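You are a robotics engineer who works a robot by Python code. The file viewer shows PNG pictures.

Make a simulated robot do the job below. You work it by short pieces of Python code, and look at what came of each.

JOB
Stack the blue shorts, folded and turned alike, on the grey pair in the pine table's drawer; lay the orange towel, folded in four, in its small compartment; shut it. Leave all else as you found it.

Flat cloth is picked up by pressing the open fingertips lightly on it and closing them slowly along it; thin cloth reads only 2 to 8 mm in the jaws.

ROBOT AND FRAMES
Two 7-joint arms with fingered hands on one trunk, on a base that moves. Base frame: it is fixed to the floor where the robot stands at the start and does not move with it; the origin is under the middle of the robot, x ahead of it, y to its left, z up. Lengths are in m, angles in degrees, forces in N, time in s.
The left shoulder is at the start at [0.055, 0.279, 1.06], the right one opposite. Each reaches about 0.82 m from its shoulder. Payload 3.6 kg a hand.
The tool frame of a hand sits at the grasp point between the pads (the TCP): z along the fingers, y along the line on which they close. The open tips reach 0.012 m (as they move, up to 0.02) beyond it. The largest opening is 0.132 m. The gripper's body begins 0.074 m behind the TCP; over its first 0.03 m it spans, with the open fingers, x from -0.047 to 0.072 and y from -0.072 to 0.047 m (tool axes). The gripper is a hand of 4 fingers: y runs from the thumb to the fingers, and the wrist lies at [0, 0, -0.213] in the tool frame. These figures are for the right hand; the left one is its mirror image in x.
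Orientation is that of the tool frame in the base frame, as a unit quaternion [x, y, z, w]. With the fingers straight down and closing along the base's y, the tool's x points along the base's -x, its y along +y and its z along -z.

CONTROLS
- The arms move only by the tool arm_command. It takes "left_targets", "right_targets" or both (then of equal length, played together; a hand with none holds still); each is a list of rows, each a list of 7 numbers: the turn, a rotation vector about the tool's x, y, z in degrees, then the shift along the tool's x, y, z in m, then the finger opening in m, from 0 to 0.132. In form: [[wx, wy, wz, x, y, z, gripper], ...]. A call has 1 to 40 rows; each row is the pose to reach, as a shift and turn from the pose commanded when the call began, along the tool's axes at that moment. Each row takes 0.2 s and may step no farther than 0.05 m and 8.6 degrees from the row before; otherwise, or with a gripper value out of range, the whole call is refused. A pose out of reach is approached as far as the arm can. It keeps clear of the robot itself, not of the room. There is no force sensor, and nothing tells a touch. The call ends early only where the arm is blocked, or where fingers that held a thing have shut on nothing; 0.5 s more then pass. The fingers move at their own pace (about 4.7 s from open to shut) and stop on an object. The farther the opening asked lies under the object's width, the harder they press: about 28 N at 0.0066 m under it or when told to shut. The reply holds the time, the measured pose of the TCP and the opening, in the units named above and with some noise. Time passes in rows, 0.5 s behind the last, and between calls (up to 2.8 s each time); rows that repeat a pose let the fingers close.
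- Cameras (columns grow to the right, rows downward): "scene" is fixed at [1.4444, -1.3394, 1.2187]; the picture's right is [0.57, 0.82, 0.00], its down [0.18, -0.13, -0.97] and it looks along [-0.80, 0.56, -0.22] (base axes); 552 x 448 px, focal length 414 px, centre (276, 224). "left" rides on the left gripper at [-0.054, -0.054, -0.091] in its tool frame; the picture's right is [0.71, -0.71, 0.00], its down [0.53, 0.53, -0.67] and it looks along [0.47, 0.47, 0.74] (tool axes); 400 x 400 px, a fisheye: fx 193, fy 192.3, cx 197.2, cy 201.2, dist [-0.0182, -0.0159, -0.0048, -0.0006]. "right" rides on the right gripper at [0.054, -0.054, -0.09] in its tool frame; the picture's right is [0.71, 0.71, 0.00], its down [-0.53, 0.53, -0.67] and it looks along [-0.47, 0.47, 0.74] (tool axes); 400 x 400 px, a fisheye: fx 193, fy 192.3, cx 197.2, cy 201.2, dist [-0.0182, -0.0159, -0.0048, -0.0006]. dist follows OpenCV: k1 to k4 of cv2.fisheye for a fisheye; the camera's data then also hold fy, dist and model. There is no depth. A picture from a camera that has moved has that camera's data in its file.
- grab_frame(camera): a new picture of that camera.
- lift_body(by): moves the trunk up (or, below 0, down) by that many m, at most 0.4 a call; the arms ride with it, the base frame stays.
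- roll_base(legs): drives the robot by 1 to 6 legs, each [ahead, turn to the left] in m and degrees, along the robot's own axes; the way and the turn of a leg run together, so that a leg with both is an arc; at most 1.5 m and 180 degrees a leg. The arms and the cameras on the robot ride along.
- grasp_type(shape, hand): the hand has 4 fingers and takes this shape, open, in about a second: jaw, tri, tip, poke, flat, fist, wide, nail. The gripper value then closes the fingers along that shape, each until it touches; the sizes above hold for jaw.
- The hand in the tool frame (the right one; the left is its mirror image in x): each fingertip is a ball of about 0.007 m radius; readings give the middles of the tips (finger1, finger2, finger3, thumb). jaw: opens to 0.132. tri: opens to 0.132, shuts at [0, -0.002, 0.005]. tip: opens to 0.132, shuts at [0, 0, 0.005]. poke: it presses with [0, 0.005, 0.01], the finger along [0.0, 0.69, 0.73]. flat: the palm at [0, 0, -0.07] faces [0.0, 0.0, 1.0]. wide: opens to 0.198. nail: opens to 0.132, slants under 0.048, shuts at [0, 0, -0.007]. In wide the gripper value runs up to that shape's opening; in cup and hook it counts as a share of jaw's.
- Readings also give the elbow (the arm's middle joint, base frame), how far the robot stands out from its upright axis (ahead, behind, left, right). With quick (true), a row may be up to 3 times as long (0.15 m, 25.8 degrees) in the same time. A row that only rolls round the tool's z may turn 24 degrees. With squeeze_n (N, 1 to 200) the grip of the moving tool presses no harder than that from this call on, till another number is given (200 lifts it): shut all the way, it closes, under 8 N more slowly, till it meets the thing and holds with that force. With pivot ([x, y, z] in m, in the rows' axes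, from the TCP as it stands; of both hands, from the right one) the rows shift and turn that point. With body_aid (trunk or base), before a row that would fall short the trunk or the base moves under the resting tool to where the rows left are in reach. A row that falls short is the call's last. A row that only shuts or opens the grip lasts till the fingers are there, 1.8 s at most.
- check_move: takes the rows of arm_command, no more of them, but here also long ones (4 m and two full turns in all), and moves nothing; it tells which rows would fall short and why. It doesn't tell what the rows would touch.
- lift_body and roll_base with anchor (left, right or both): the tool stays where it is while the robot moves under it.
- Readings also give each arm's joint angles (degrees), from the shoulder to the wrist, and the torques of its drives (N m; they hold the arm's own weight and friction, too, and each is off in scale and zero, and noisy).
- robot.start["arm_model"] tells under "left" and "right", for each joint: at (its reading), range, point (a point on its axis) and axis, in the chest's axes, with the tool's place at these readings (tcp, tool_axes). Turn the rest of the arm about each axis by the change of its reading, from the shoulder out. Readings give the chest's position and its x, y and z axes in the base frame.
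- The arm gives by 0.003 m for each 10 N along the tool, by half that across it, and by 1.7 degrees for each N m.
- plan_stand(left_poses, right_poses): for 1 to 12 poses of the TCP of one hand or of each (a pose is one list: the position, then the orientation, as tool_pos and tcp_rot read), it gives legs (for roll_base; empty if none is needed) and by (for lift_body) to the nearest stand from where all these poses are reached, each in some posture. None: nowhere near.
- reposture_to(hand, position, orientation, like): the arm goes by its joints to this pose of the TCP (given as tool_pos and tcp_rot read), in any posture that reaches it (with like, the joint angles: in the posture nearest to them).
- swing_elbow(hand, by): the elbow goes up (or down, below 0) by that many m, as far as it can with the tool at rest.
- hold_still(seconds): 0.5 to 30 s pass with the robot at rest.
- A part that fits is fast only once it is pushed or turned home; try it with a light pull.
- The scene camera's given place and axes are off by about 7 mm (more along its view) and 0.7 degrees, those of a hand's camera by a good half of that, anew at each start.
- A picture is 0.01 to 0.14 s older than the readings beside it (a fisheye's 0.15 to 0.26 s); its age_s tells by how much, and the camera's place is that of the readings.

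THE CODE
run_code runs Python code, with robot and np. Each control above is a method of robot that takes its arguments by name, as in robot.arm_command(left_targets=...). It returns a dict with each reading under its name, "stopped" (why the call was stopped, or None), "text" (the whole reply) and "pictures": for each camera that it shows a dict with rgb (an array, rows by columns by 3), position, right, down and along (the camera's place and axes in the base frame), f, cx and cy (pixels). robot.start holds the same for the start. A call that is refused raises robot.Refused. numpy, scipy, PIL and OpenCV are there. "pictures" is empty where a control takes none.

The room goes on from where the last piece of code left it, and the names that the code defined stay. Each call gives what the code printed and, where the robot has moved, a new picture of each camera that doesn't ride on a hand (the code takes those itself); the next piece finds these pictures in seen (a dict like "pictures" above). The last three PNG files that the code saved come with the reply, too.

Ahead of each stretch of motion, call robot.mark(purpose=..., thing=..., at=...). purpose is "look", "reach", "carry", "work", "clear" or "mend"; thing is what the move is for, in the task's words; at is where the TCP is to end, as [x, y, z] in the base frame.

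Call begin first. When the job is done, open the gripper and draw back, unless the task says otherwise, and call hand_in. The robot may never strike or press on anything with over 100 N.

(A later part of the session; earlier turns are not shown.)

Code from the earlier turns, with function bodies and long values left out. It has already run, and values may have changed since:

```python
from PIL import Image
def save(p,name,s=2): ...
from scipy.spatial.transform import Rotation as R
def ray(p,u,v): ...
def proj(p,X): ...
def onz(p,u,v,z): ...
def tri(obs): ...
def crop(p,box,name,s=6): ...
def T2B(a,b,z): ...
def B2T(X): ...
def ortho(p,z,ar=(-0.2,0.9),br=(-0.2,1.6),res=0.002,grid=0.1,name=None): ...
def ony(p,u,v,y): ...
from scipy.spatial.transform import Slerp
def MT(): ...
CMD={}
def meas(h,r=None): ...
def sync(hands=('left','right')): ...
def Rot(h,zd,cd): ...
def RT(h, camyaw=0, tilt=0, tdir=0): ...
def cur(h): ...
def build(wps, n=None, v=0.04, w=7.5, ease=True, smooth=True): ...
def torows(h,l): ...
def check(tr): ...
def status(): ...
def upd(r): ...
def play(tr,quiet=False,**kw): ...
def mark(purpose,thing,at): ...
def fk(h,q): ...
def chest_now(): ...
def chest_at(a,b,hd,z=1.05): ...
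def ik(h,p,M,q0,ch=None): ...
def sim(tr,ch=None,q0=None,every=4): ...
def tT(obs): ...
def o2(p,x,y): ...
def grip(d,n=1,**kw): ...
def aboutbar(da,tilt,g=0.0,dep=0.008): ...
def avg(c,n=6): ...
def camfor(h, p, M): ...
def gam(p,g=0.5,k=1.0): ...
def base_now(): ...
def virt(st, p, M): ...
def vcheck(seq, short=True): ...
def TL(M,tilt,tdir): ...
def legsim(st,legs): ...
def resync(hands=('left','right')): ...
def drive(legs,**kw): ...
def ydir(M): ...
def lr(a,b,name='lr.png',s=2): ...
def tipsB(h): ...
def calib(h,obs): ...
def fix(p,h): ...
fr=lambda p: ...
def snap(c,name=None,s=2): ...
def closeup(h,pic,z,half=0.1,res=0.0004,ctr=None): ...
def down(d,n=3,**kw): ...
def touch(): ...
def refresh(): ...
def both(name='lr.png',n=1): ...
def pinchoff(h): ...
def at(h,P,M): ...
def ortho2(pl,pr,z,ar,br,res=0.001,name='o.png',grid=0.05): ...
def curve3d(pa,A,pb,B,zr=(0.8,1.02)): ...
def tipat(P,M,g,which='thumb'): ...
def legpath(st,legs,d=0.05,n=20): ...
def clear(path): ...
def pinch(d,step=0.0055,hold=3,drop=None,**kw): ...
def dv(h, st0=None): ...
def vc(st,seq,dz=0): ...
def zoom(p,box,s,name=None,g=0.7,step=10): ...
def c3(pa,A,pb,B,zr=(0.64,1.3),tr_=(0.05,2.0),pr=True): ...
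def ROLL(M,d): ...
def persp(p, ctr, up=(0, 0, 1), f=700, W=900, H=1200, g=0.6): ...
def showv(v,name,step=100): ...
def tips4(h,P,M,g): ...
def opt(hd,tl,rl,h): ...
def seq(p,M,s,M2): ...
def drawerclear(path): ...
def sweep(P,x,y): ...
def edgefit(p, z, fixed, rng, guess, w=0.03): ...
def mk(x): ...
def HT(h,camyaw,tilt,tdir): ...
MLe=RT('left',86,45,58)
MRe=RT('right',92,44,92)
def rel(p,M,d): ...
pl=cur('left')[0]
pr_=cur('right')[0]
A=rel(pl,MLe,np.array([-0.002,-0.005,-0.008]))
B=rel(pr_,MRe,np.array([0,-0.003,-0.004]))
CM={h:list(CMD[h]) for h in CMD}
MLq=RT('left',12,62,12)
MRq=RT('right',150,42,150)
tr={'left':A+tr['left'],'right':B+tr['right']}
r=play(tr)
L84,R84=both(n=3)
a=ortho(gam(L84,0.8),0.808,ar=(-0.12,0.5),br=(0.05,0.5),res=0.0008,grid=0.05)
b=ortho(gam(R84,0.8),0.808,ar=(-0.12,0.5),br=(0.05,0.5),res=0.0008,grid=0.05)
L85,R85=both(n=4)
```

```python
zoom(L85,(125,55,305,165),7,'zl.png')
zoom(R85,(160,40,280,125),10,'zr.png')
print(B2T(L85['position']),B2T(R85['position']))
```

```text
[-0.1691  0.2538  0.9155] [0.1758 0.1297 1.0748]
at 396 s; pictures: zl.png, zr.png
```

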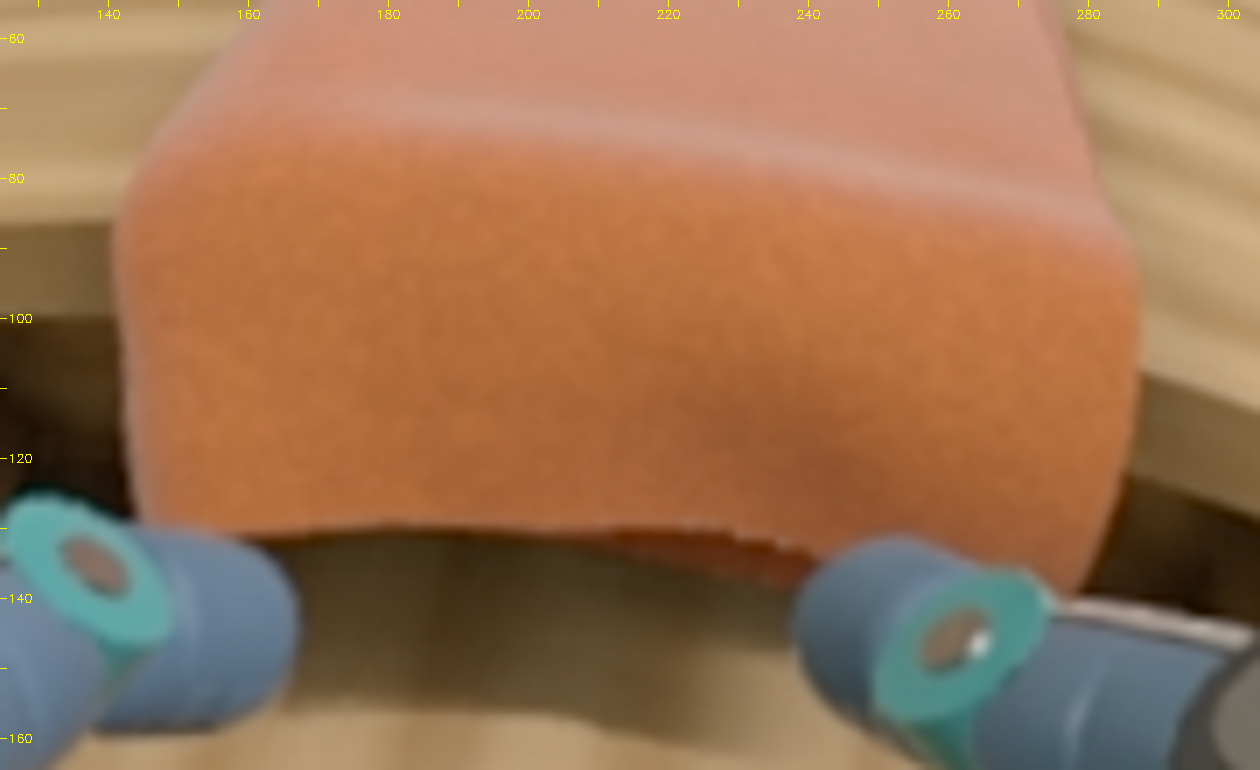

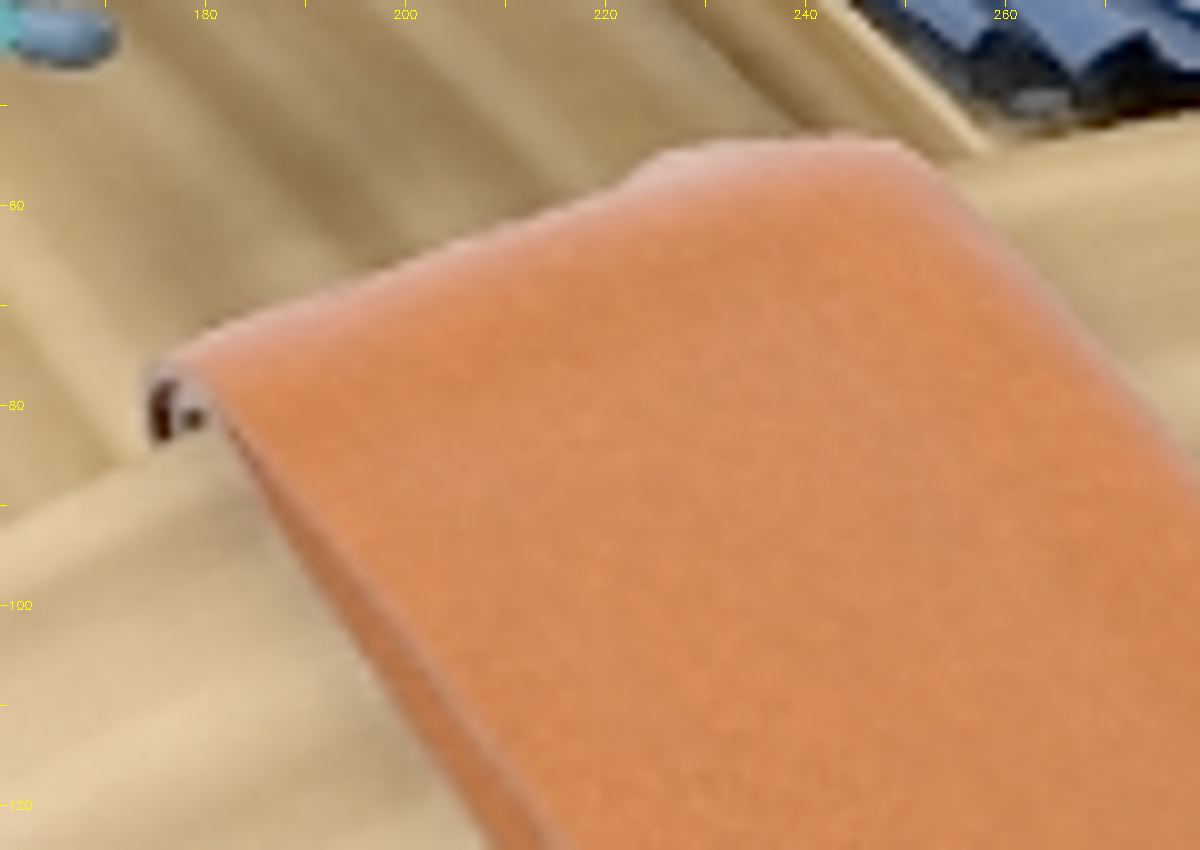

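```python
print('near');c3(L85,[(280,78),(283,85),(287,95),(287,105),(285,120),(281,132),(278,139)],R85,[(190,92),(182,81),(178,76),(175,77),(174,80),(175,84)],zr=(0.7,0.85))
print('far');c3(L85,[(155,66),(147,75),(141,88),(142,105),(144,120),(146,129)],R85,[(262,66),(250,55),(245,53),(232,54),(226,55),(222,58),(218,64)],zr=(0.7,0.85))
for u,v in [(146,130),(160,131),(180,129),(200,130),(220,130),(235,131),(235,137),(278,140)]:
    d=ray(L85,u,v); out=[]
    for a in (-0.02,-0.03,-0.04,-0.05):
        C=B2T(L85['position']); dT=MT().T@d
        t=(a-C[0])/dT[0]; out.append(np.round(C+t*dT,3))
    print((u,v),*out)
```

```text
near
(280, 78) [0.023 0.207 0.813] res 1.4
(283, 85) [0.01  0.205 0.813] res 0.1
(287, 95) [-0.012  0.204  0.815] res 0.1
(287, 105) [-0.02   0.203  0.809] res 0.0
(285, 120) [-0.022  0.199  0.791] res 0.0
(281, 132) [-0.034  0.202  0.784] res 0.6
(278, 139) [-0.039  0.203  0.778] res 0.8
far
(155, 66) [-0.009  0.331  0.825] res 0.1
(147, 75) [-0.014  0.339  0.817] res 0.0
(141, 88) [-0.023  0.344  0.806] res 0.1
(142, 105) [-0.036  0.34   0.793] res 0.0
(144, 120) [-0.047  0.336  0.782] res 0.1
(146, 129) [-0.053  0.333  0.775] res 0.1
(146, 130) [-0.02   0.356  0.733] [-0.03   0.35   0.745] [-0.04   0.343  0.757] [-0.05   0.336  0.77 ]
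(160, 131) [-0.02   0.337  0.734] [-0.03   0.331  0.746] [-0.04   0.326  0.758] [-0.05  0.32  0.77]
(180, 129) [-0.02   0.31   0.742] [-0.03   0.306  0.754] [-0.04   0.302  0.766] [-0.05   0.298  0.777]
(200, 130) [-0.02   0.285  0.746] [-0.03   0.283  0.757] [-0.04   0.281  0.768] [-0.05   0.279  0.78 ]
(220, 130) [-0.02   0.262  0.752] [-0.03   0.262  0.763] [-0.04   0.261  0.774] [-0.05   0.261  0.785]
(235, 131) [-0.02   0.246  0.755] [-0.03   0.246  0.765] [-0.04   0.247  0.776] [-0.05   0.247  0.787]
(235, 137) [-0.02   0.244  0.744] [-0.03   0.245  0.756] [-0.04   0.245  0.767] [-0.05   0.246  0.779]
(278, 140) [-0.02   0.196  0.756] [-0.03   0.199  0.767] [-0.04   0.203  0.778] [-0.05   0.207  0.788]
at 396 s; pictures: none, as the robot has not moved
```

```python
print([ (j['range']) for j in robot.start['arm_model']['left']['joints']] if 'joints' in robot.start['arm_model']['left'] else robot.start['arm_model']['left'])
for u,v in [(175,84),(178,83),(180,82),(200,66),(190,70),(210,62)]:
    dT=MT().T@ray(R85,u,v); C=B2T(R85['position'])
    print((u,v),*[np.round(C+(z-C[2])/dT[2]*dT,3) for z in (0.8,0.78,0.76)])
hd=6
wps=[((-0.085,0.268,0.783),RT('left',hd,80,hd),0.12),((-0.005,0.272,0.783),RT('left',hd,80,hd),0.12),((-0.043,0.27,0.805),RT('left',hd,72,hd),0.0),
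((-0.05,0.275,0.95),RT('left',hd,55,hd),0),((-0.09,0.285,1.24),RT('left',hd,50,hd),0),((-0.29,0.29,1.13),RT('left',hd,30,hd),0),((-0.04,0.29,0.88),RT('left',hd,20,hd),0),((-0.26,0.29,0.68),RT('left',hd,30,hd),0)]
tr=build({'left':wps})
sim(tr,every=3);check(tr);
```

```text
{'at': [66.99, 58.71, -47.87, 95.45, -97.01, 101.6, -42.15], 'range': [[-66.0, 170.0], [-23.0, 147.0], [-147.0, 147.0], [2.0, 144.0], [-164.0, 164.0], [-115.0, 115.0], [-172.0, 172.0]], 'point': [[0.0188, 0.2146, 0.0014], [0.0373, 0.279, 0.0132], [0.1018, 0.3463, 0.0054], [0.2731, 0.4844, -0.0056], [0.3546, 0.437, 0.0156], [0.4811, 0.2957, 0.0646], [0.4854, 0.2959, 0.0097]], 'axis': [[0.0003, -0.9553, -0.2955], [0.39, -0.272, 0.8797], [-0.6892, -0.7198, 0.0829], [0.1205, -0.2267, -0.9665], [-0.6458, 0.7215, -0.2497], [0.7336, 0.677, 0.0588], [-0.0774, -0.0028, 0.997]], 'slides': [False, False, False, False, False, False, False], 'tcp': [0.4976, 0.2963, -0.1477], 'tool_axes': [[-0.997, -0.008, -0.0774], [-0.0082, 1.0, 0.0022], [0.0774, 0.0028, -0.997]]}
(175, 84) [-0.013  0.196  0.8  ] [-0.027  0.201  0.78 ] [-0.04   0.206  0.76 ]
(178, 83) [-0.012  0.201  0.8  ] [-0.026  0.207  0.78 ] [-0.039  0.212  0.76 ]
(180, 82) [-0.012  0.205  0.8  ] [-0.026  0.211  0.78 ] [-0.04   0.216  0.76 ]
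(200, 66) [-0.029  0.254  0.8  ] [-0.044  0.263  0.78 ] [-0.059  0.272  0.76 ]
(190, 70) [-0.029  0.233  0.8  ] [-0.043  0.241  0.78 ] [-0.058  0.249  0.76 ]
(210, 62) [-0.03   0.275  0.8  ] [-0.045  0.286  0.78 ] [-0.06   0.296  0.76 ]
left 0 [-0.123  0.263  0.808] [  85.   49. -104.   87. -160.  -20.   17.] e 0.0 0.0 elb [-0.5   0.07  1.06]
left 3 [-0.073  0.269  0.783] [  71.   36.  -92.   68. -159.  -36.    6.] e 0.0 0.0 elb [-0.46  0.07  0.97]
left 6 [-0.042  0.27   0.803] [  80.   35.  -98.   72. -159.  -28.   13.] e 0.0 0.0 elb [-0.44  0.09  1.01]
left 9 [-0.048  0.273  0.904] [ 106.   40. -115.   82. -159.  -26.   34.] e 0.0 0.0 elb [-0.42  0.08  1.15]
left 12 [-0.055  0.277  1.024] [ 127.   39. -126.   79. -161.  -37.   52.] e 0.0 0.0 elb [-0.4   0.05  1.25]
left 15 [-0.067  0.281  1.16 ] [ 138.   38. -131.   63. -162.  -57.   66.] e 0.0 0.0 elb [-0.38  0.01  1.3 ]
left 18 [-0.086  0.285  1.238] [ 140.   34. -133.   43. -162.  -74.   73.] e 0.0 0.0 elb [-0.35  0.01  1.3 ]
left 21 [-0.167  0.288  1.214] [ 142.   38. -144.   47. -162.  -81.   67.] e 0.0 0.0 elb [-0.38 -0.    1.31]
left 24 [-0.28   0.29   1.149] [ 118.   33. -145.    4. -162. -113.   62.] e 29.8 7.9 elb [-0.38  0.08  1.19]
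left 27 [-0.261  0.29   1.084] [ 112.   29. -145.    4. -162. -112.   60.] e 35.5 14.0 elb [-0.37  0.09  1.16]
left 30 [-0.161  0.29   1.007] [ 109.   16. -145.    4. -162. -103.   65.] e 37.9 15.8 elb [-0.31  0.09  1.12]
left 33 [-0.063  0.29   0.927] [ 130.   19. -145.   66. -162.  -47.   62.] e 6.4 7.0 elb [-0.29  0.05  1.23]
left 36 [-0.044  0.29   0.852] [ 123.   13. -145.   64. -162.  -40.   61.] e 5.9 6.1 elb [-0.27  0.06  1.19]
left 39 [-0.096  0.29   0.78 ] [ 114.   17. -145.   67. -162.  -33.   51.] e 2.3 2.9 elb [-0.3   0.08  1.15]
left 42 [-0.202  0.29   0.709] [ 103.   28. -145.   69. -162.  -32.   36.] e 0.0 0.0 elb [-0.38  0.1   1.11]
left 44 [-0.26  0.29  0.68] [  97.   34. -144.   66. -162.  -34.   27.] e 0.0 0.0 elb [-0.42  0.1   1.08]
left hand would fall short: row 23, 24, 25, 26, 27, 28, 29, 30, 31, 32, 33, 34, 35, 36, 37, 38 (row 23: joint 3, 5 at its end (1 is at the shoulder); short by 0.009 m and 1.0 degrees; another posture of the arm reaches the last pose; with body_aid the robot looks for a place from which the rows are in reach)
left fingertips at the last pose, as now bent (base frame): [[0.602, -0.203, 0.786], [0.564, -0.232, 0.765], [0.595, -0.273, 0.765], [0.632, -0.245, 0.785]]
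at 396 s; pictures: scene
```

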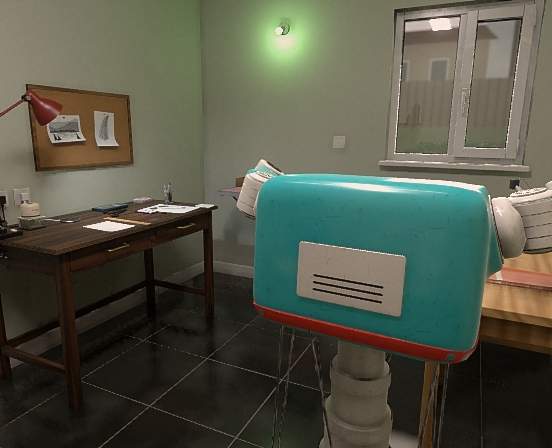

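```python
hd=4
wps=[((-0.085,0.268,0.783),RT('left',hd,80,hd),0.12),((-0.005,0.272,0.783),RT('left',hd,80,hd),0.12),((-0.043,0.27,0.805),RT('left',hd,72,hd),0.0),
((-0.05,0.275,0.95),RT('left',hd,62,hd),0),((-0.09,0.285,1.24),RT('left',0,58,0),0),((-0.31,0.29,1.13),RT('left',0,55,0),0),((-0.06,0.29,0.88),RT('left',0,48,0),0),((-0.26,0.29,0.68),RT('left',0,30,0),0)]
tr=build({'left':wps},v=0.045)
sim(tr,every=2);check(tr);print(len(tr['left']))
```

```text
left 0 [-0.124  0.263  0.809] [  85.   49. -104.   87. -160.  -20.   18.] e 0.0 0.0 elb [-0.5   0.07  1.06]
left 2 [-0.104  0.266  0.787] [  75.   43.  -97.   75. -160.  -33.   10.] e 0.0 0.0 elb [-0.48  0.07  1.  ]
left 4 [-0.052  0.27   0.783] [  73.   32.  -94.   63. -159.  -39.    8.] e 0.0 0.0 elb [-0.43  0.08  0.97]
left 6 [-0.021  0.271  0.789] [  77.   29.  -96.   63. -159.  -34.   12.] e 0.0 0.0 elb [-0.41  0.08  0.98]
left 8 [-0.046  0.271  0.841] [  89.   38. -103.   75. -160.  -29.   21.] e 0.0 0.0 elb [-0.44  0.09  1.06]
left 10 [-0.048  0.274  0.917] [ 103.   41. -111.   80. -160.  -29.   32.] e 0.0 0.0 elb [-0.43  0.09  1.14]
left 12 [-0.053  0.276  0.994] [ 116.   43. -116.   80. -161.  -35.   43.] e 0.0 0.0 elb [-0.42  0.07  1.2 ]
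left 14 [-0.059  0.279  1.085] [ 126.   43. -120.   74. -162.  -45.   53.] e 0.0 0.0 elb [-0.41  0.04  1.25]
left 16 [-0.068  0.282  1.171] [ 133.   41. -123.   62. -162.  -58.   61.] e 0.0 0.0 elb [-0.4   0.03  1.28]
left 18 [-0.081  0.284  1.229] [ 135.   38. -124.   48. -162.  -70.   66.] e 0.0 0.0 elb [-0.38  0.02  1.28]
left 20 [-0.104  0.286  1.237] [ 135.   39. -126.   45. -162.  -75.   66.] e 0.0 0.0 elb [-0.38  0.02  1.28]
left 22 [-0.177  0.288  1.214] [ 135.   47. -130.   53. -162.  -77.   59.] e 0.0 0.0 elb [-0.43  0.01  1.28]
left 24 [-0.263  0.289  1.175] [ 134.   55. -137.   57. -162.  -81.   50.] e 0.0 0.0 elb [-0.48  0.    1.28]
left 26 [-0.31   0.29   1.133] [ 132.   59. -141.   60. -162.  -81.   43.] e 0.0 0.0 elb [-0.5   0.    1.26]
left 28 [-0.288  0.29   1.092] [ 131.   58. -142.   66. -162.  -74.   40.] e 0.0 0.0 elb [-0.49  0.01  1.26]
left 30 [-0.229  0.29   1.043] [ 129.   53. -140.   73. -160.  -63.   39.] e 0.0 0.0 elb [-0.47  0.02  1.25]
left 32 [-0.155  0.29   0.991] [ 125.   44. -137.   75. -157.  -52.   38.] e 0.0 0.0 elb [-0.43  0.05  1.24]
left 34 [-0.091  0.29   0.937] [ 120.   35. -134.   72. -155.  -45.   38.] e 0.0 0.0 elb [-0.38  0.07  1.21]
left 36 [-0.06   0.29   0.885] [ 115.   29. -132.   68. -154.  -41.   37.] e 0.0 0.0 elb [-0.36  0.08  1.17]
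left 38 [-0.071  0.29   0.836] [ 111.   26. -135.   67. -156.  -39.   36.] e 0.0 0.0 elb [-0.35  0.09  1.15]
left 40 [-0.107  0.29   0.786] [ 108.   26. -138.   66. -158.  -38.   34.] e 0.0 0.0 elb [-0.36  0.09  1.13]
left 42 [-0.167  0.29   0.736] [ 103.   28. -141.   66. -160.  -38.   30.] e 0.0 0.0 elb [-0.38  0.1   1.11]
left 44 [-0.242  0.29   0.69 ] [  97.   31. -144.   63. -162.  -39.   25.] e 0.0 0.0 elb [-0.41  0.1   1.08]
left 45 [-0.26  0.29  0.68] [  96.   32. -145.   62. -162.  -39.   23.] e 0.1 0.2 elb [-0.41  0.1   1.07]
every row is in reach
left fingertips at the last pose, as now bent (base frame): [[0.612, -0.2, 0.824], [0.579, -0.22, 0.79], [0.605, -0.264, 0.79], [0.638, -0.244, 0.823]]
46
at 396 s; pictures: scene
```

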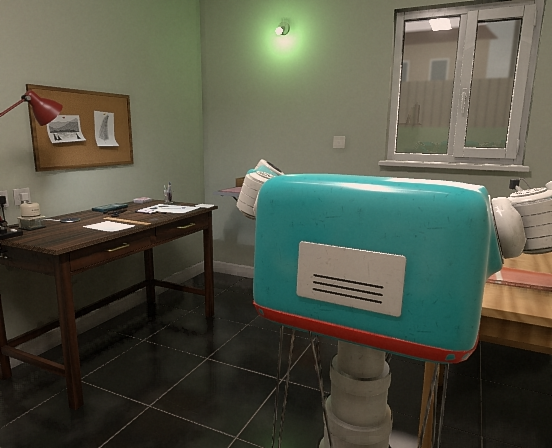

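```python
MG=RT('left',4,80,4)
mark('reach','orange towel',(-0.04,0.27,0.80))
tr=build({'left':[((-0.082,0.268,0.783),MG,0.12)]},n=9)
r=check(tr)
if 'every row' in r['text']:
    play(tr); 
    L86,R86=both(n=3)
    zoom(L86,(90,40,330,200),5,'zl.png')
```

```text
every row is in reach
left fingertips at the last pose, as now bent (base frame): [[0.614, -0.224, 0.808], [0.606, -0.23, 0.757], [0.635, -0.272, 0.757], [0.643, -0.266, 0.807]]
left T [-0.0824  0.2679  0.7825] err [-0.0004 -0.0001 -0.0005] rerr 0.4 gap 0.118 q [77.5, 36.2, -104.5, 67.5, -144.4, -42.1, -1.1] elb [-0.4485  0.0806  0.996 ]
right T [0.1698 0.1305 0.9596] err [-0.0002  0.0005 -0.0004] rerr 0.2 gap 0.029 q [93.8, 96.7, -85.7, 126.3, -60.6, 40.7, -68.5] elb [ 0.473  -0.1646  1.161 ]
base [-0.0943 -0.2856] hd 86.9 chest [-0.0951 -0.2683  1.0519] t 398.2
at 398 s; pictures: scene, lr.png, zl.png
```

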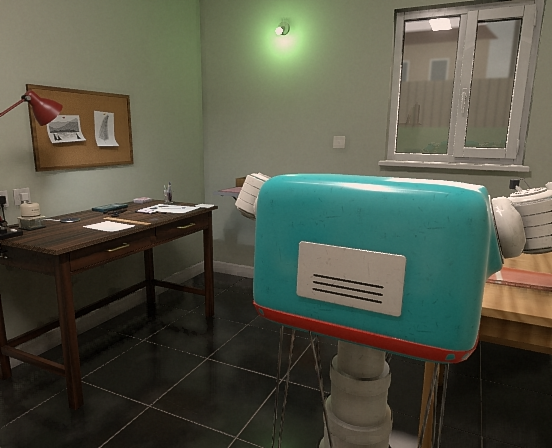

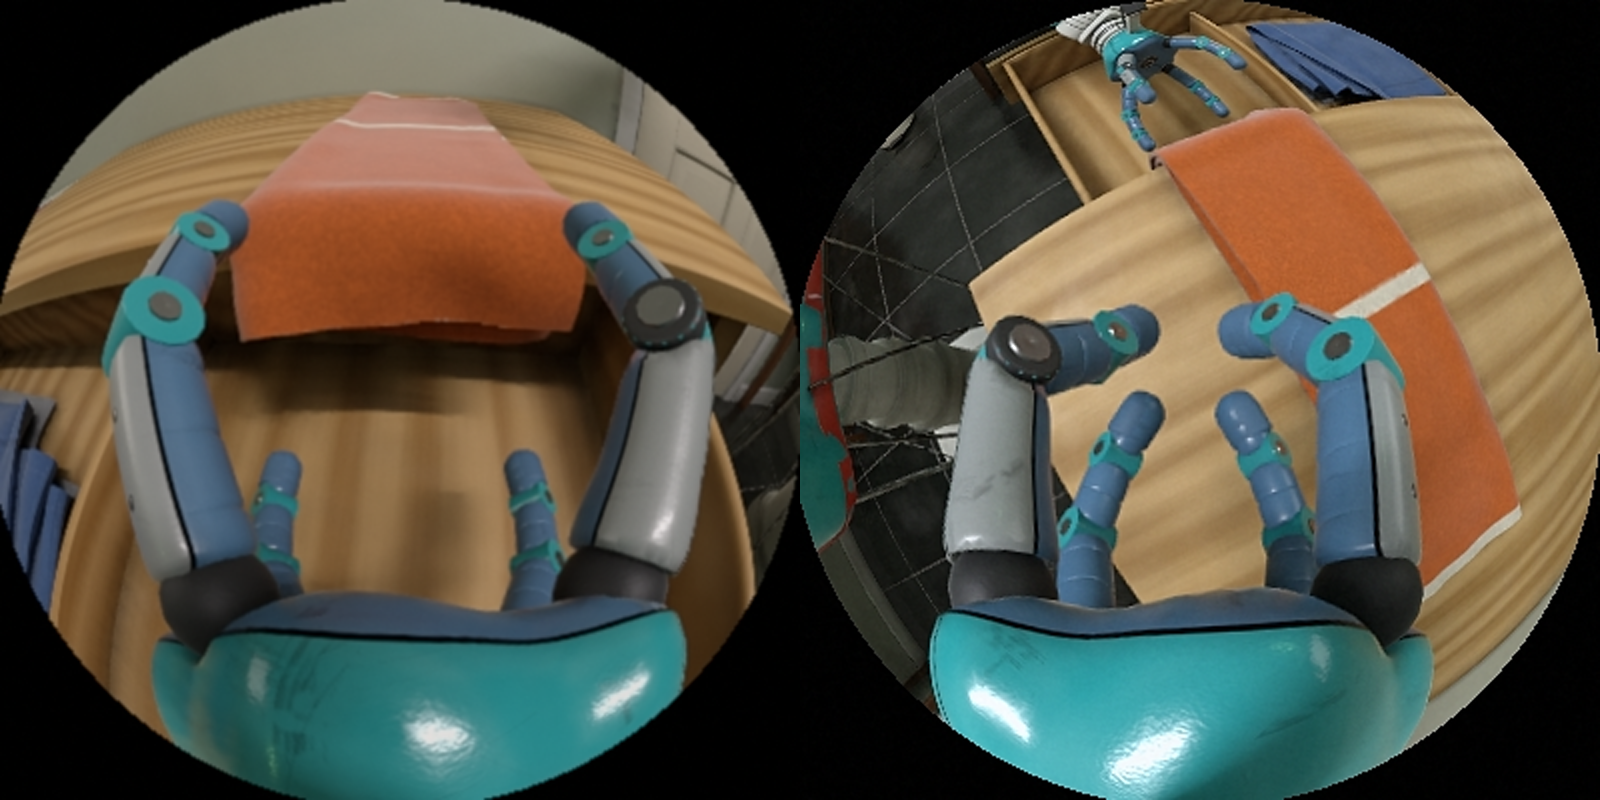

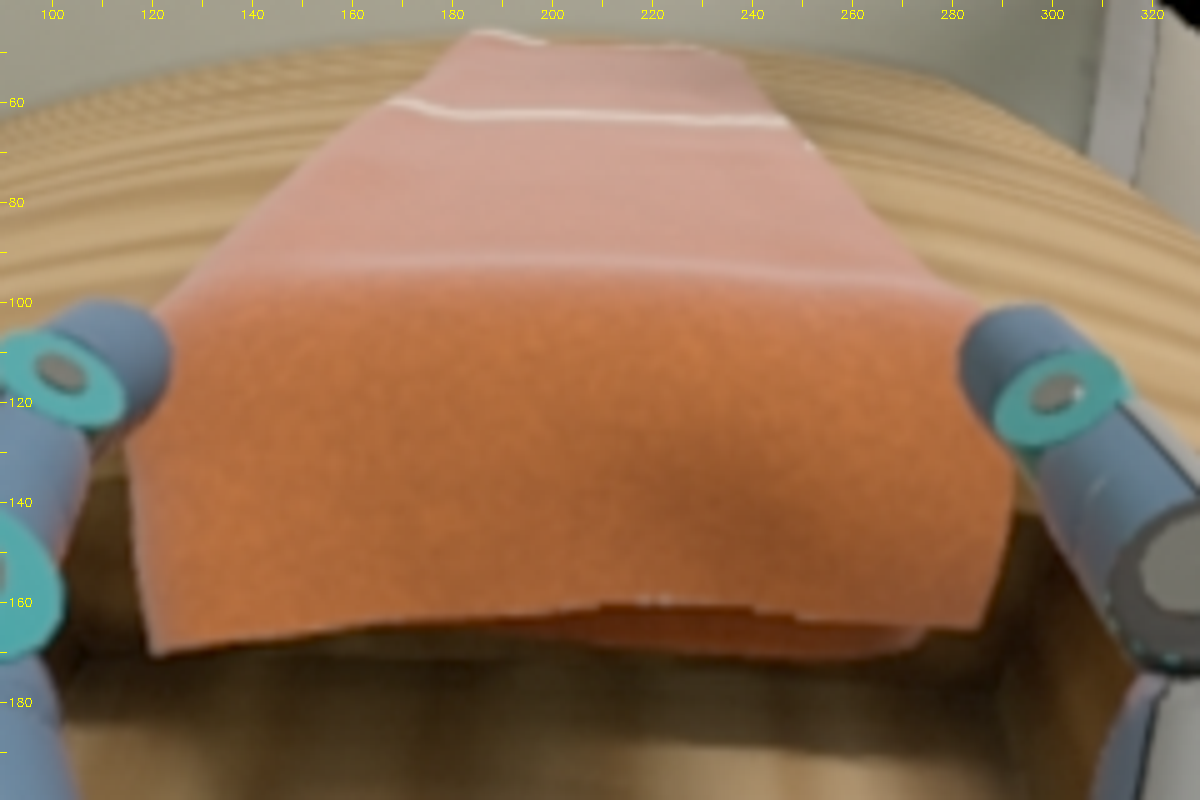

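```python
print(B2T(L86['position']))
print('top');c3(L86,[(120.5,170.5),(140,168),(160,165),(180,163),(200,161.5),(220,160),(240,161),(250,162.5)],L85,[(144,131),(160,131),(170,130),(180,129),(200,130),(215,130),(222,129.8),(230,130.7),(238,132.3),(245,133.5)],zr=(0.7,0.85))
print('low');c3(L86,[(195,165.5),(210,168),(225,170),(240,171.3)],L85,[(200,130),(208,131.5),(215,133.5),(225,136),(238,138.5),(245,139.5)],zr=(0.68,0.85))
tT([(L86,285.5,165),(L85,278,140.5)]);tT([(L86,285.5,165),(R85,175,84)]);
for u,v in [(200,166),(225,170),(255,171.5),(272,167)]:
    dT=MT().T@ray(L86,u,v); C=B2T(L86['position'])
    print((u,v),*[np.round(C+(a-C[0])/dT[0]*dT,3) for a in (-0.04,-0.03,-0.02,-0.01,0)])
# table edge check
for u,v in [(110,135),(295,142)]:
    dT=MT().T@ray(L86,u,v); C=B2T(L86['position']); print('edge low',np.round(C+(-0.008-C[0])/dT[0]*dT,3))
```

```text
[-0.155   0.264   0.8649]
top
(120.5, 170.5) [-0.042  0.342  0.758] res 0.2
(140, 168) [-0.042  0.322  0.761] res 0.1
(160, 165) [-0.035  0.307  0.758] res 0.0
(180, 163) [-0.035  0.289  0.761] res 0.1
(200, 161.5) [-0.031  0.273  0.761] res 0.0
(220, 160) [-0.026  0.256  0.759] res 0.1
(240, 161) [-0.025  0.239  0.759] res 0.0
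(250, 162.5) [-0.035  0.232  0.766] res 4.3
low
(195, 165.5) [-0.024  0.278  0.749] res 0.1
(210, 168) [-0.022  0.264  0.746] res 0.1
(225, 170) [-0.02   0.25   0.743] res 0.1
(240, 171.3) [-0.017  0.235  0.74 ] res 0.1
[-0.0252  0.1966  0.7605] [[np.float64(-0.5), np.float64(-0.6)], [np.float64(0.4), np.float64(0.6)]]
[-0.0352  0.2026  0.7683] [[np.float64(-1.5), np.float64(-0.5)], [np.float64(-0.7), np.float64(0.1)]]
(200, 166) [-0.04   0.272  0.764] [-0.03   0.273  0.755] [-0.02   0.274  0.746] [-0.01   0.274  0.737] [0.    0.275 0.728]
(225, 170) [-0.04   0.252  0.761] [-0.03   0.251  0.752] [-0.02   0.25   0.743] [-0.01   0.249  0.734] [0.    0.248 0.725]
(255, 171.5) [-0.04   0.228  0.762] [-0.03   0.224  0.753] [-0.02   0.221  0.744] [-0.01   0.218  0.735] [0.    0.215 0.726]
(272, 167) [-0.04   0.215  0.768] [-0.03  0.21  0.76] [-0.02   0.206  0.751] [-0.01   0.202  0.743] [0.    0.197 0.734]
edge low [-0.008  0.363  0.775]
edge low [-0.008  0.186  0.775]
at 398 s; pictures: none, as the robot has not moved
```

```python
def tcp_from_low(al,b,zl,M,g):
    T=tips4('left',np.zeros(3),M,g); T=sorted(T,key=lambda x:x[2]); lo=(T[0]+T[1])/2
    return np.array([al,b,zl])-lo
MG=RT('left',4,84,4)
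b0=0.267
tr=build({'left':[(tcp_from_low(-0.055,b0,0.723,MG,0.132),MG,0.132),(tcp_from_low(0.003,b0,0.724,MG,0.132),MG,0.132)]},n=7)
low=[(0.003,0.729),(0.002,0.735),(-0.003,0.740),(-0.009,0.745),(-0.015,0.750),(-0.021,0.756),(-0.026,0.763),(-0.030,0.770),(-0.033,0.777),(-0.035,0.784),(-0.036,0.790),(-0.037,0.794)]
g=0.132
for i,(al,zl) in enumerate(low):
    g-=0.0055; M=RT('left',4,84-8*(i+1)/len(low),4)
    tr['left'].append((tcp_from_low(al,b0+0.002*(i+1)/len(low),zl,M,g),M,g))
for p,M,g in tr['left']:
    T=sorted(tips4('left',p,M,g),key=lambda x:x[2]); print(np.round(p,3),round(g,3),'low',np.round(T[0],3),'up',np.round(T[3],3))
r=check(tr)
if 'every row' in r['text']:
    play(tr); touch()
    L87,R87=both(n=3)
```

```text
[-0.076  0.268  0.781] 0.123 low [-0.076  0.219  0.732] up [-0.061  0.22   0.828]
[-0.063  0.267  0.776] 0.128 low [-0.062  0.217  0.726] up [-0.049  0.218  0.825]
[-0.047  0.267  0.775] 0.132 low [-0.045  0.216  0.723] up [-0.035  0.216  0.826]
[-0.032  0.267  0.775] 0.132 low [-0.03   0.216  0.723] up [-0.019  0.216  0.826]
[-0.016  0.267  0.775] 0.132 low [-0.014  0.216  0.723] up [-0.003  0.216  0.826]
[-0.002  0.267  0.775] 0.132 low [0.    0.216 0.724] up [0.011 0.216 0.826]
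[0.004 0.267 0.776] 0.132 low [0.007 0.216 0.724] up [0.017 0.216 0.827]
[0.005 0.267 0.779] 0.127 low [0.006 0.218 0.729] up [0.018 0.218 0.828]
[0.004 0.267 0.783] 0.121 low [0.005 0.22  0.735] up [0.017 0.221 0.83 ]
[-0.001  0.268  0.786] 0.115 low [0.    0.222 0.74 ] up [0.013 0.223 0.831]
[-0.006  0.268  0.789] 0.11 low [-0.006  0.224  0.745] up [0.007 0.225 0.832]
[-0.012  0.268  0.792] 0.104 low [-0.012  0.226  0.75 ] up [0.001 0.227 0.833]
[-0.018  0.268  0.796] 0.099 low [-0.018  0.228  0.756] up [-0.004  0.229  0.835]
[-0.023  0.268  0.801] 0.093 low [-0.023  0.23   0.763] up [-0.009  0.231  0.838]
[-0.027  0.269  0.806] 0.088 low [-0.027  0.232  0.77 ] up [-0.013  0.233  0.841]
[-0.03   0.269  0.811] 0.082 low [-0.031  0.234  0.777] up [-0.016  0.235  0.844]
[-0.032  0.269  0.816] 0.077 low [-0.033  0.237  0.784] up [-0.019  0.238  0.847]
[-0.033  0.269  0.82 ] 0.071 low [-0.034  0.239  0.79 ] up [-0.02   0.24   0.849]
[-0.034  0.269  0.822] 0.066 low [-0.035  0.241  0.794] up [-0.021  0.242  0.849]
every row is in reach
left fingertips at the last pose, as now bent (base frame): [[0.647, -0.177, 0.867], [0.628, -0.19, 0.775], [0.682, -0.268, 0.775], [0.7, -0.255, 0.866]]
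left T [-0.0347  0.27    0.822 ] err [-0.0006  0.0008 -0.0004] rerr 0.1 gap 0.0634 q [85.7, 33.6, -106.2, 70.9, -142.4, -34.4, 3.7] elb [-0.4214  0.0934  1.0339]
right T [0.1698 0.1305 0.9595] err [-0.0002  0.0005 -0.0005] rerr 0.2 gap 0.029 q [93.8, 96.6, -85.7, 126.3, -60.6, 40.7, -68.5] elb [ 0.473  -0.1646  1.161 ]
base [-0.0943 -0.2856] hd 86.9 chest [-0.095  -0.2683  1.0519] t 402.4
left z 0.8220 err [-0.6  0.8 -0.4] rerr 0.1 gap 0.0634 tips [[-0.0384, -0.0001, 0.0046], [0.0003, 0.0375, 0.0046], [0.0369, -0.0002, 0.0053], [0.0006, -0.0378, 0.0042]] tq [17.45, 4.61, 5.53, -0.69, 0.3, -0.46, -0.03]
right z 0.9595 err [-0.2  0.5 -0.5] rerr 0.2 gap 0.029 tips [[0.0213, 0.0001, 0.0056], [-0.0003, 0.0223, 0.0047], [-0.022, -0.0002, 0.0056], [0.0003, -0.0222, 0.0052]] tq [10.39, 3.24, 4.35, -1.37, 0.21, -0.39, 0.11]
at 403 s; pictures: scene, lr.png
```

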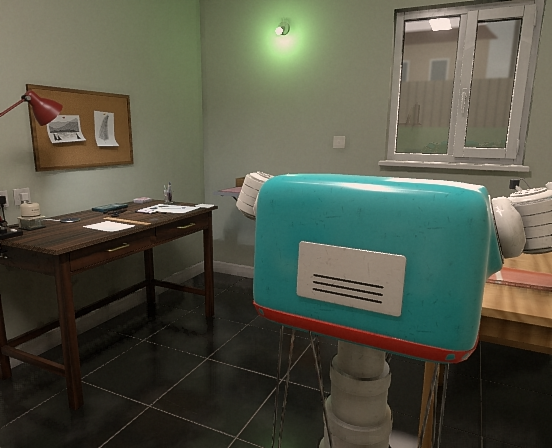

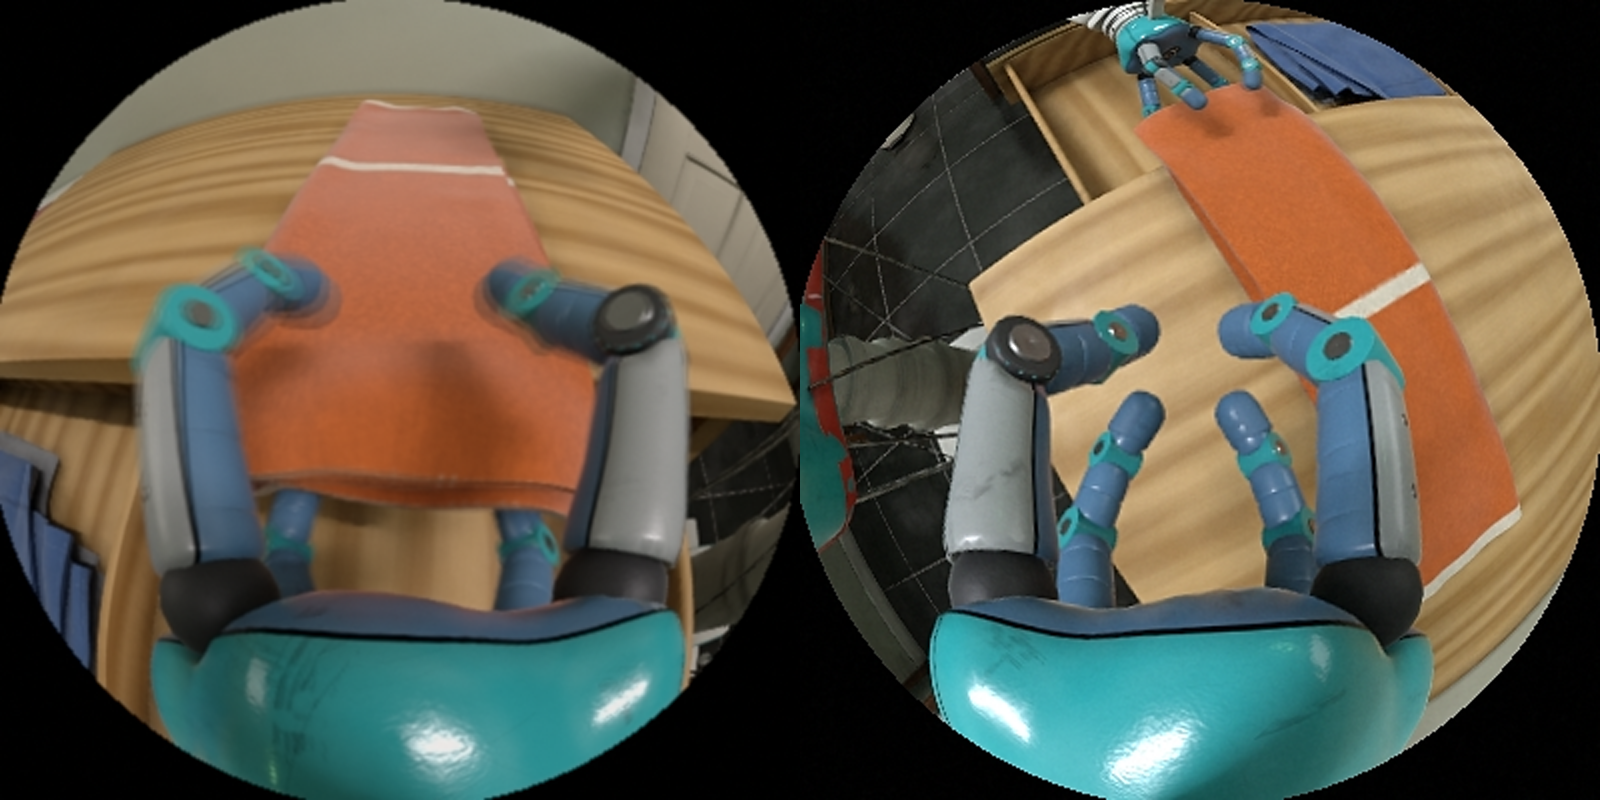

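```python
L87,R87=both(n=3)
a=ortho(L87,0.803,(-0.12,0.1),(0.15,0.40),0.0004,0.02)
b=ortho(R87,0.81,(-0.12,0.1),(0.15,0.40),0.0004,0.02)
Image.fromarray(np.hstack([a,b])).save('o.png')
ortho(R87,0.81,(-0.12,0.5),(0.1,0.45),0.0007,0.05,'o2.png');
```

```text
at 403 s; pictures: lr.png, o.png, o2.png
```

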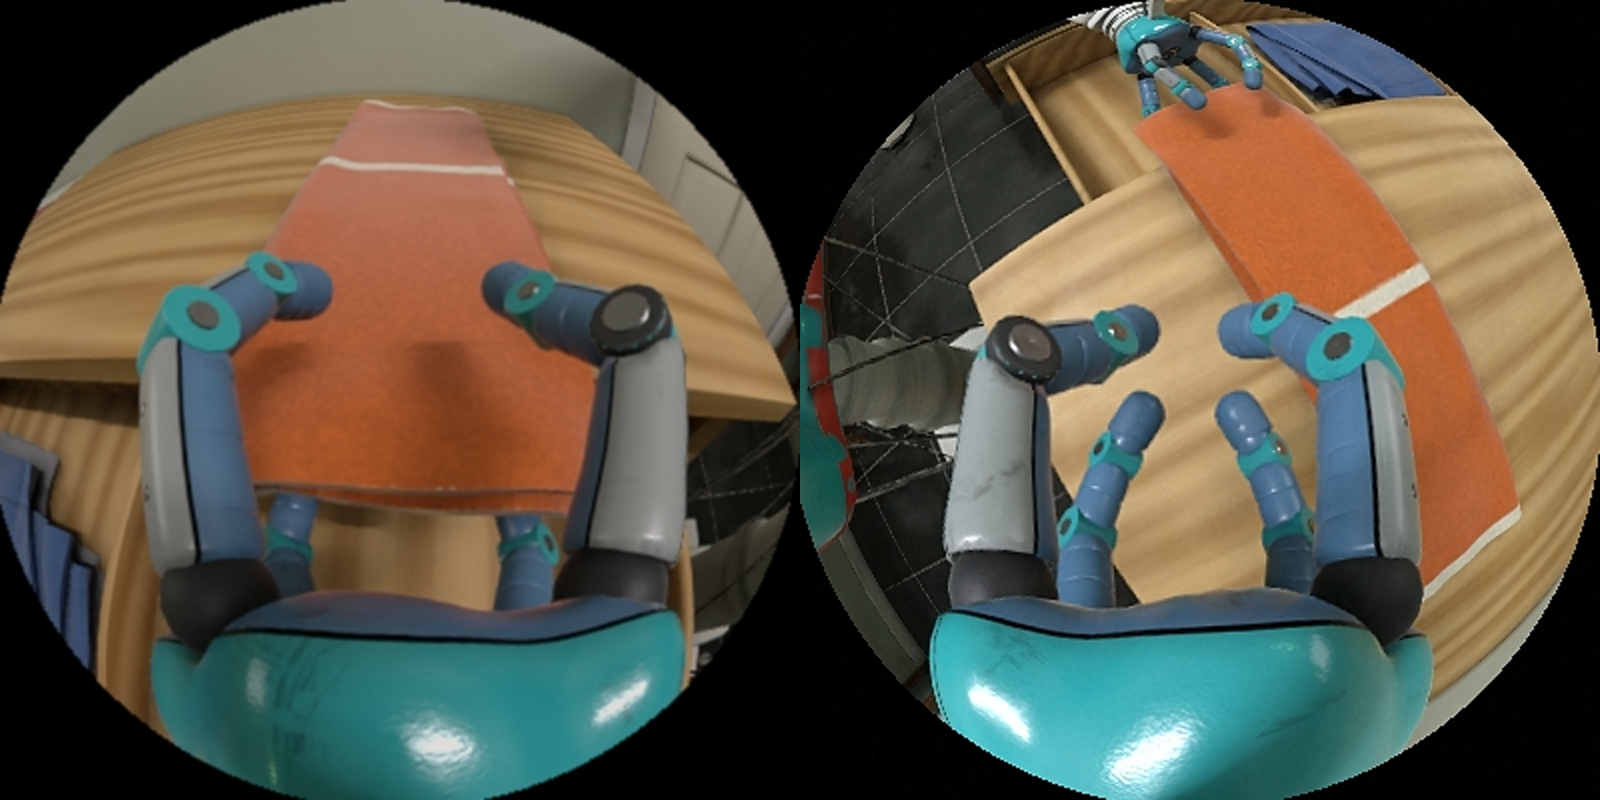

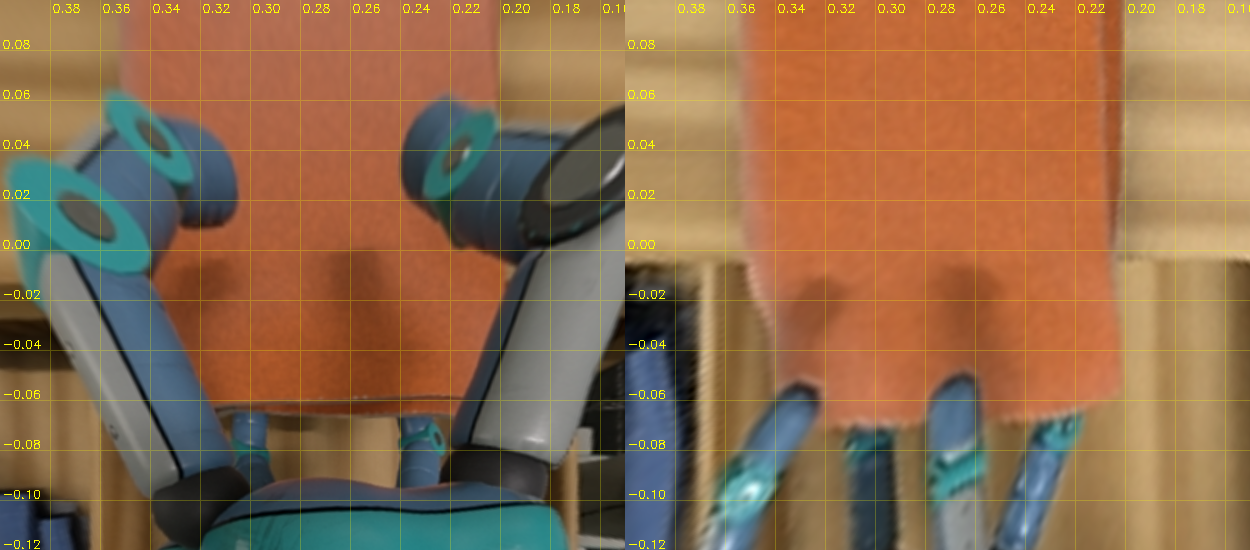

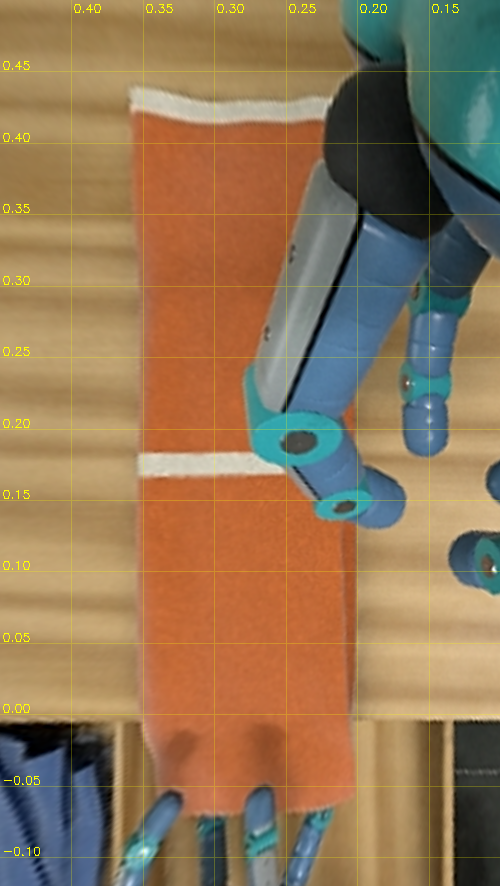

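```python
P0,M0,g0=cur('left'); P1=np.array([-0.043,0.274,0.810]); M1=RT('left',1,72,1)
N=11
sl=Slerp([0,1],R.from_matrix([M0,M1]))
rows=[(P0+(P1-P0)*(i+1)/N,sl((i+1)/N).as_matrix(),max(0,g0-0.006*(i+1))) for i in range(N)]+[(P1,M1,0.0)]*2
tr={'left':rows}
r=check(tr)
if 'every row' in r['text']:
    play(tr); touch()
    L88,R88=both(n=3)
```

```text
every row is in reach
left fingertips at the last pose, as now bent (base frame): [[0.647, -0.196, 0.835], [0.633, -0.205, 0.782], [0.662, -0.252, 0.782], [0.677, -0.242, 0.834]]
left T [-0.0433  0.2745  0.8096] err [-0.0003  0.0005 -0.0004] rerr 0.1 gap 0.0012 q [88.2, 31.7, -111.5, 66.3, -145.4, -38.8, 8.4] elb [-0.4095  0.0958  1.042 ]
right T [0.1699 0.1306 0.9595] err [-0.0001  0.0006 -0.0005] rerr 0.2 gap 0.029 q [93.8, 96.7, -85.7, 126.3, -60.6, 40.7, -68.5] elb [ 0.473  -0.1646  1.161 ]
base [-0.0943 -0.2856] hd 86.9 chest [-0.0949 -0.2683  1.0519] t 405.9
left z 0.8096 err [-0.3  0.5 -0.4] rerr 0.1 gap 0.0012 tips [[-0.0121, 0.0003, 0.0056], [-0.0006, 0.0077, 0.008], [0.0091, 0.0, 0.0071], [0.0, -0.0117, 0.0063]] tq [17.03, 4.63, 5.34, -1.26, 0.34, -0.33, -0.12]
right z 0.9595 err [-0.1  0.6 -0.5] rerr 0.2 gap 0.029 tips [[0.0213, 0.0001, 0.0056], [-0.0003, 0.0223, 0.0047], [-0.022, -0.0002, 0.0056], [0.0003, -0.0222, 0.0052]] tq [9.95, 2.77, 4.69, -1.28, 0.24, -0.43, 0.09]
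at 406 s; pictures: scene, lr.png
```

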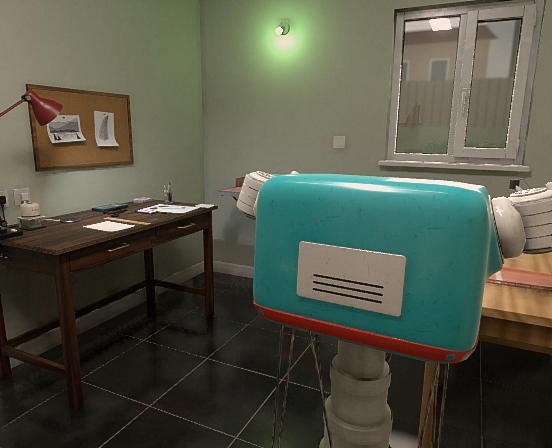

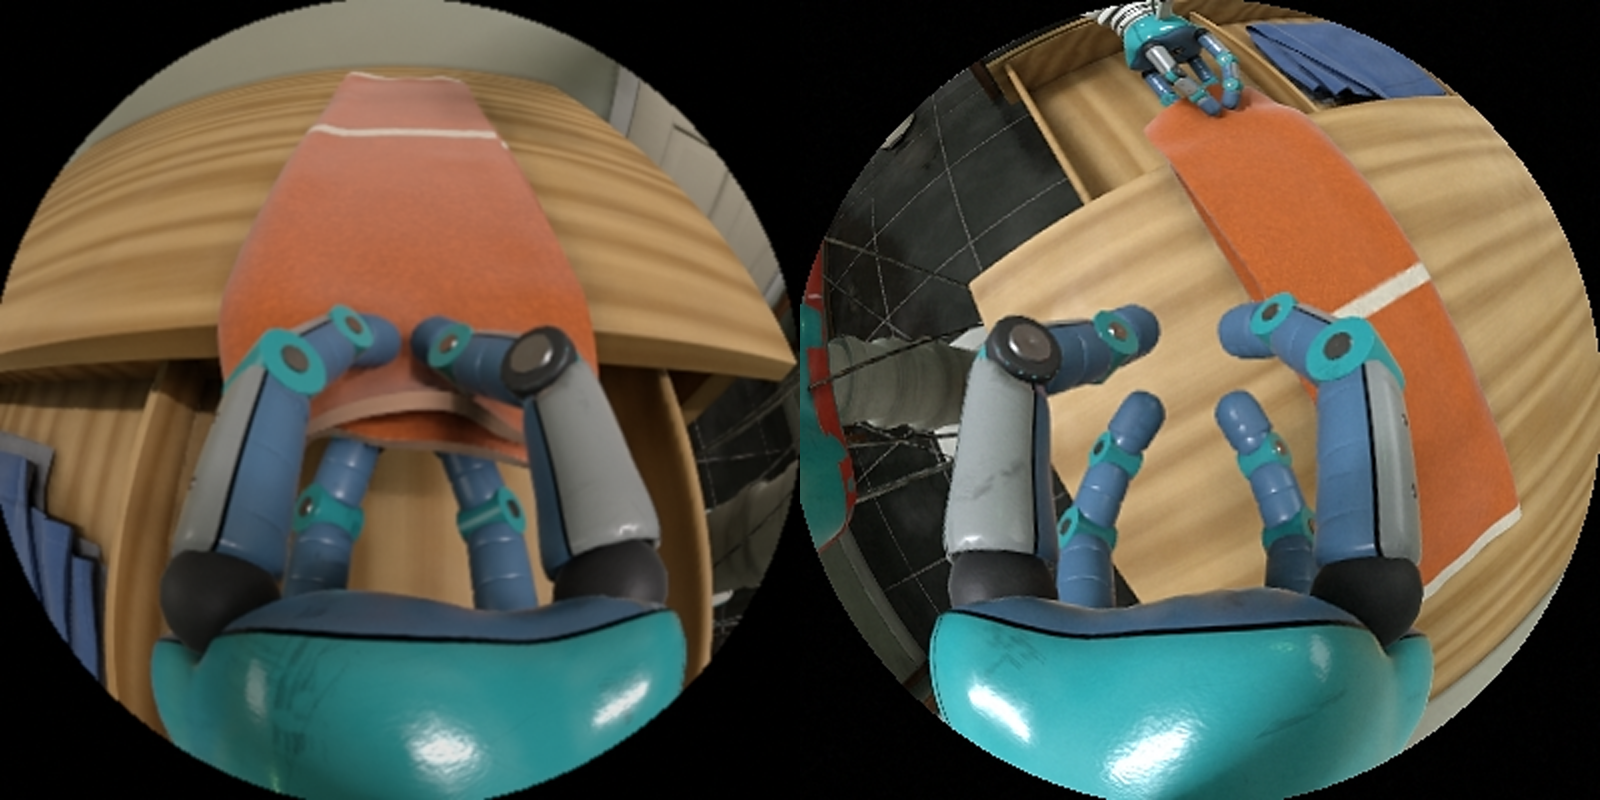

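```python
PR,MR,gR=cur('right'); W=PR-0.213*MR[:,2]
MR2=RT('right',158,62,158); PR2=W+0.213*MR2[:,2]+np.array([0,0,-0.02])
print(PR2)
mark('carry','orange towel',(-0.26,0.29,0.68))
trL=build({'left':[((-0.042,0.275,0.90),RT('left',0,66,0),0),((-0.052,0.279,1.08),RT('left',0,60,0),0),((-0.068,0.283,1.235),RT('left',0,57,0),0)]},v=0.03)
N=len(trL['left']); print(N)
trR=build({'right':[(PR2,MR2,gR)]},n=N)
tr={**trL,**trR}
sim(tr,every=5)
r=check(tr)
if 'every row' in r['text']:
    play(tr); touch()
    L89,R89=both(n=3)
```

```text
[0.1191 0.1292 0.9983]
16
left 0 [-0.043  0.274  0.822] [  90.   32. -112.   67. -146.  -39.   10.] e 0.0 0.0 elb [-0.41  0.1   1.05]
left 5 [-0.044  0.276  0.964] [ 114.   38. -121.   76. -148.  -40.   29.] e 0.0 0.0 elb [-0.4   0.08  1.18]
left 10 [-0.054  0.28   1.111] [ 131.   38. -129.   67. -152.  -54.   49.] e 0.0 0.0 elb [-0.38  0.03  1.27]
left 15 [-0.068  0.283  1.235] [ 136.   33. -132.   42. -155.  -75.   66.] e 0.0 0.0 elb [-0.35  0.02  1.28]
right 0 [0.169 0.13  0.961] [ 93.  97. -86. 126. -60.  40. -70.] e 0.0 0.0 elb [ 0.47 -0.16  1.16]
right 5 [0.152 0.13  0.974] [ 91.  97. -84. 127. -52.  35. -78.] e 0.0 0.0 elb [ 0.47 -0.17  1.16]
right 10 [0.134 0.129 0.987] [ 87.  97. -81. 127. -42.  30. -89.] e 0.0 0.0 elb [ 0.48 -0.16  1.15]
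right 15 [0.119 0.129 0.998] [ 82.  96. -77. 127. -33.  28. -99.] e 0.0 0.0 elb [ 0.48 -0.16  1.14]
every row is in reach
left fingertips at the last pose, as now bent (base frame): [[0.628, -0.219, 1.239], [0.625, -0.225, 1.226], [0.63, -0.235, 1.226], [0.636, -0.233, 1.238]]
right fingertips at the last pose, as now bent (base frame): [[0.85, -0.255, 1.009], [0.864, -0.252, 0.982], [0.869, -0.282, 0.982], [0.854, -0.285, 1.009]]
left T [-0.068   0.2833  1.2346] err [-0.      0.0003 -0.0004] rerr 0.1 gap 0.0012 q [137.0, 32.4, -133.3, 42.2, -153.3, -74.8, 65.3] elb [-0.3497  0.0197  1.286 ]
right T [0.1193 0.1302 0.9977] err [ 0.0002  0.001  -0.0006] rerr 0.3 gap 0.029 q [82.1, 95.6, -76.1, 126.7, -33.2, 27.7, -98.4] elb [ 0.4771 -0.1615  1.1431]
base [-0.0943 -0.2856] hd 86.9 chest [-0.0949 -0.2683  1.0519] t 410.1
left z 1.2346 err [-0.   0.3 -0.4] rerr 0.1 gap 0.0012 tips [[-0.0111, 0.0, 0.0056], [-0.0006, 0.0077, 0.008], [0.0091, 0.0, 0.0071], [-0.0001, -0.0102, 0.0055]] tq [15.92, 4.88, 2.98, -3.74, 0.75, 0.3, -0.1]
right z 0.9977 err [ 0.2  1.  -0.6] rerr 0.3 gap 0.029 tips [[0.0213, 0.0001, 0.0056], [-0.0003, 0.0223, 0.0047], [-0.022, -0.0002, 0.0056], [0.0003, -0.0222, 0.0052]] tq [10.22, 5.64, 4.57, -1.27, 0.46, -0.3, 0.04]
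at 411 s; pictures: scene, lr.png
```

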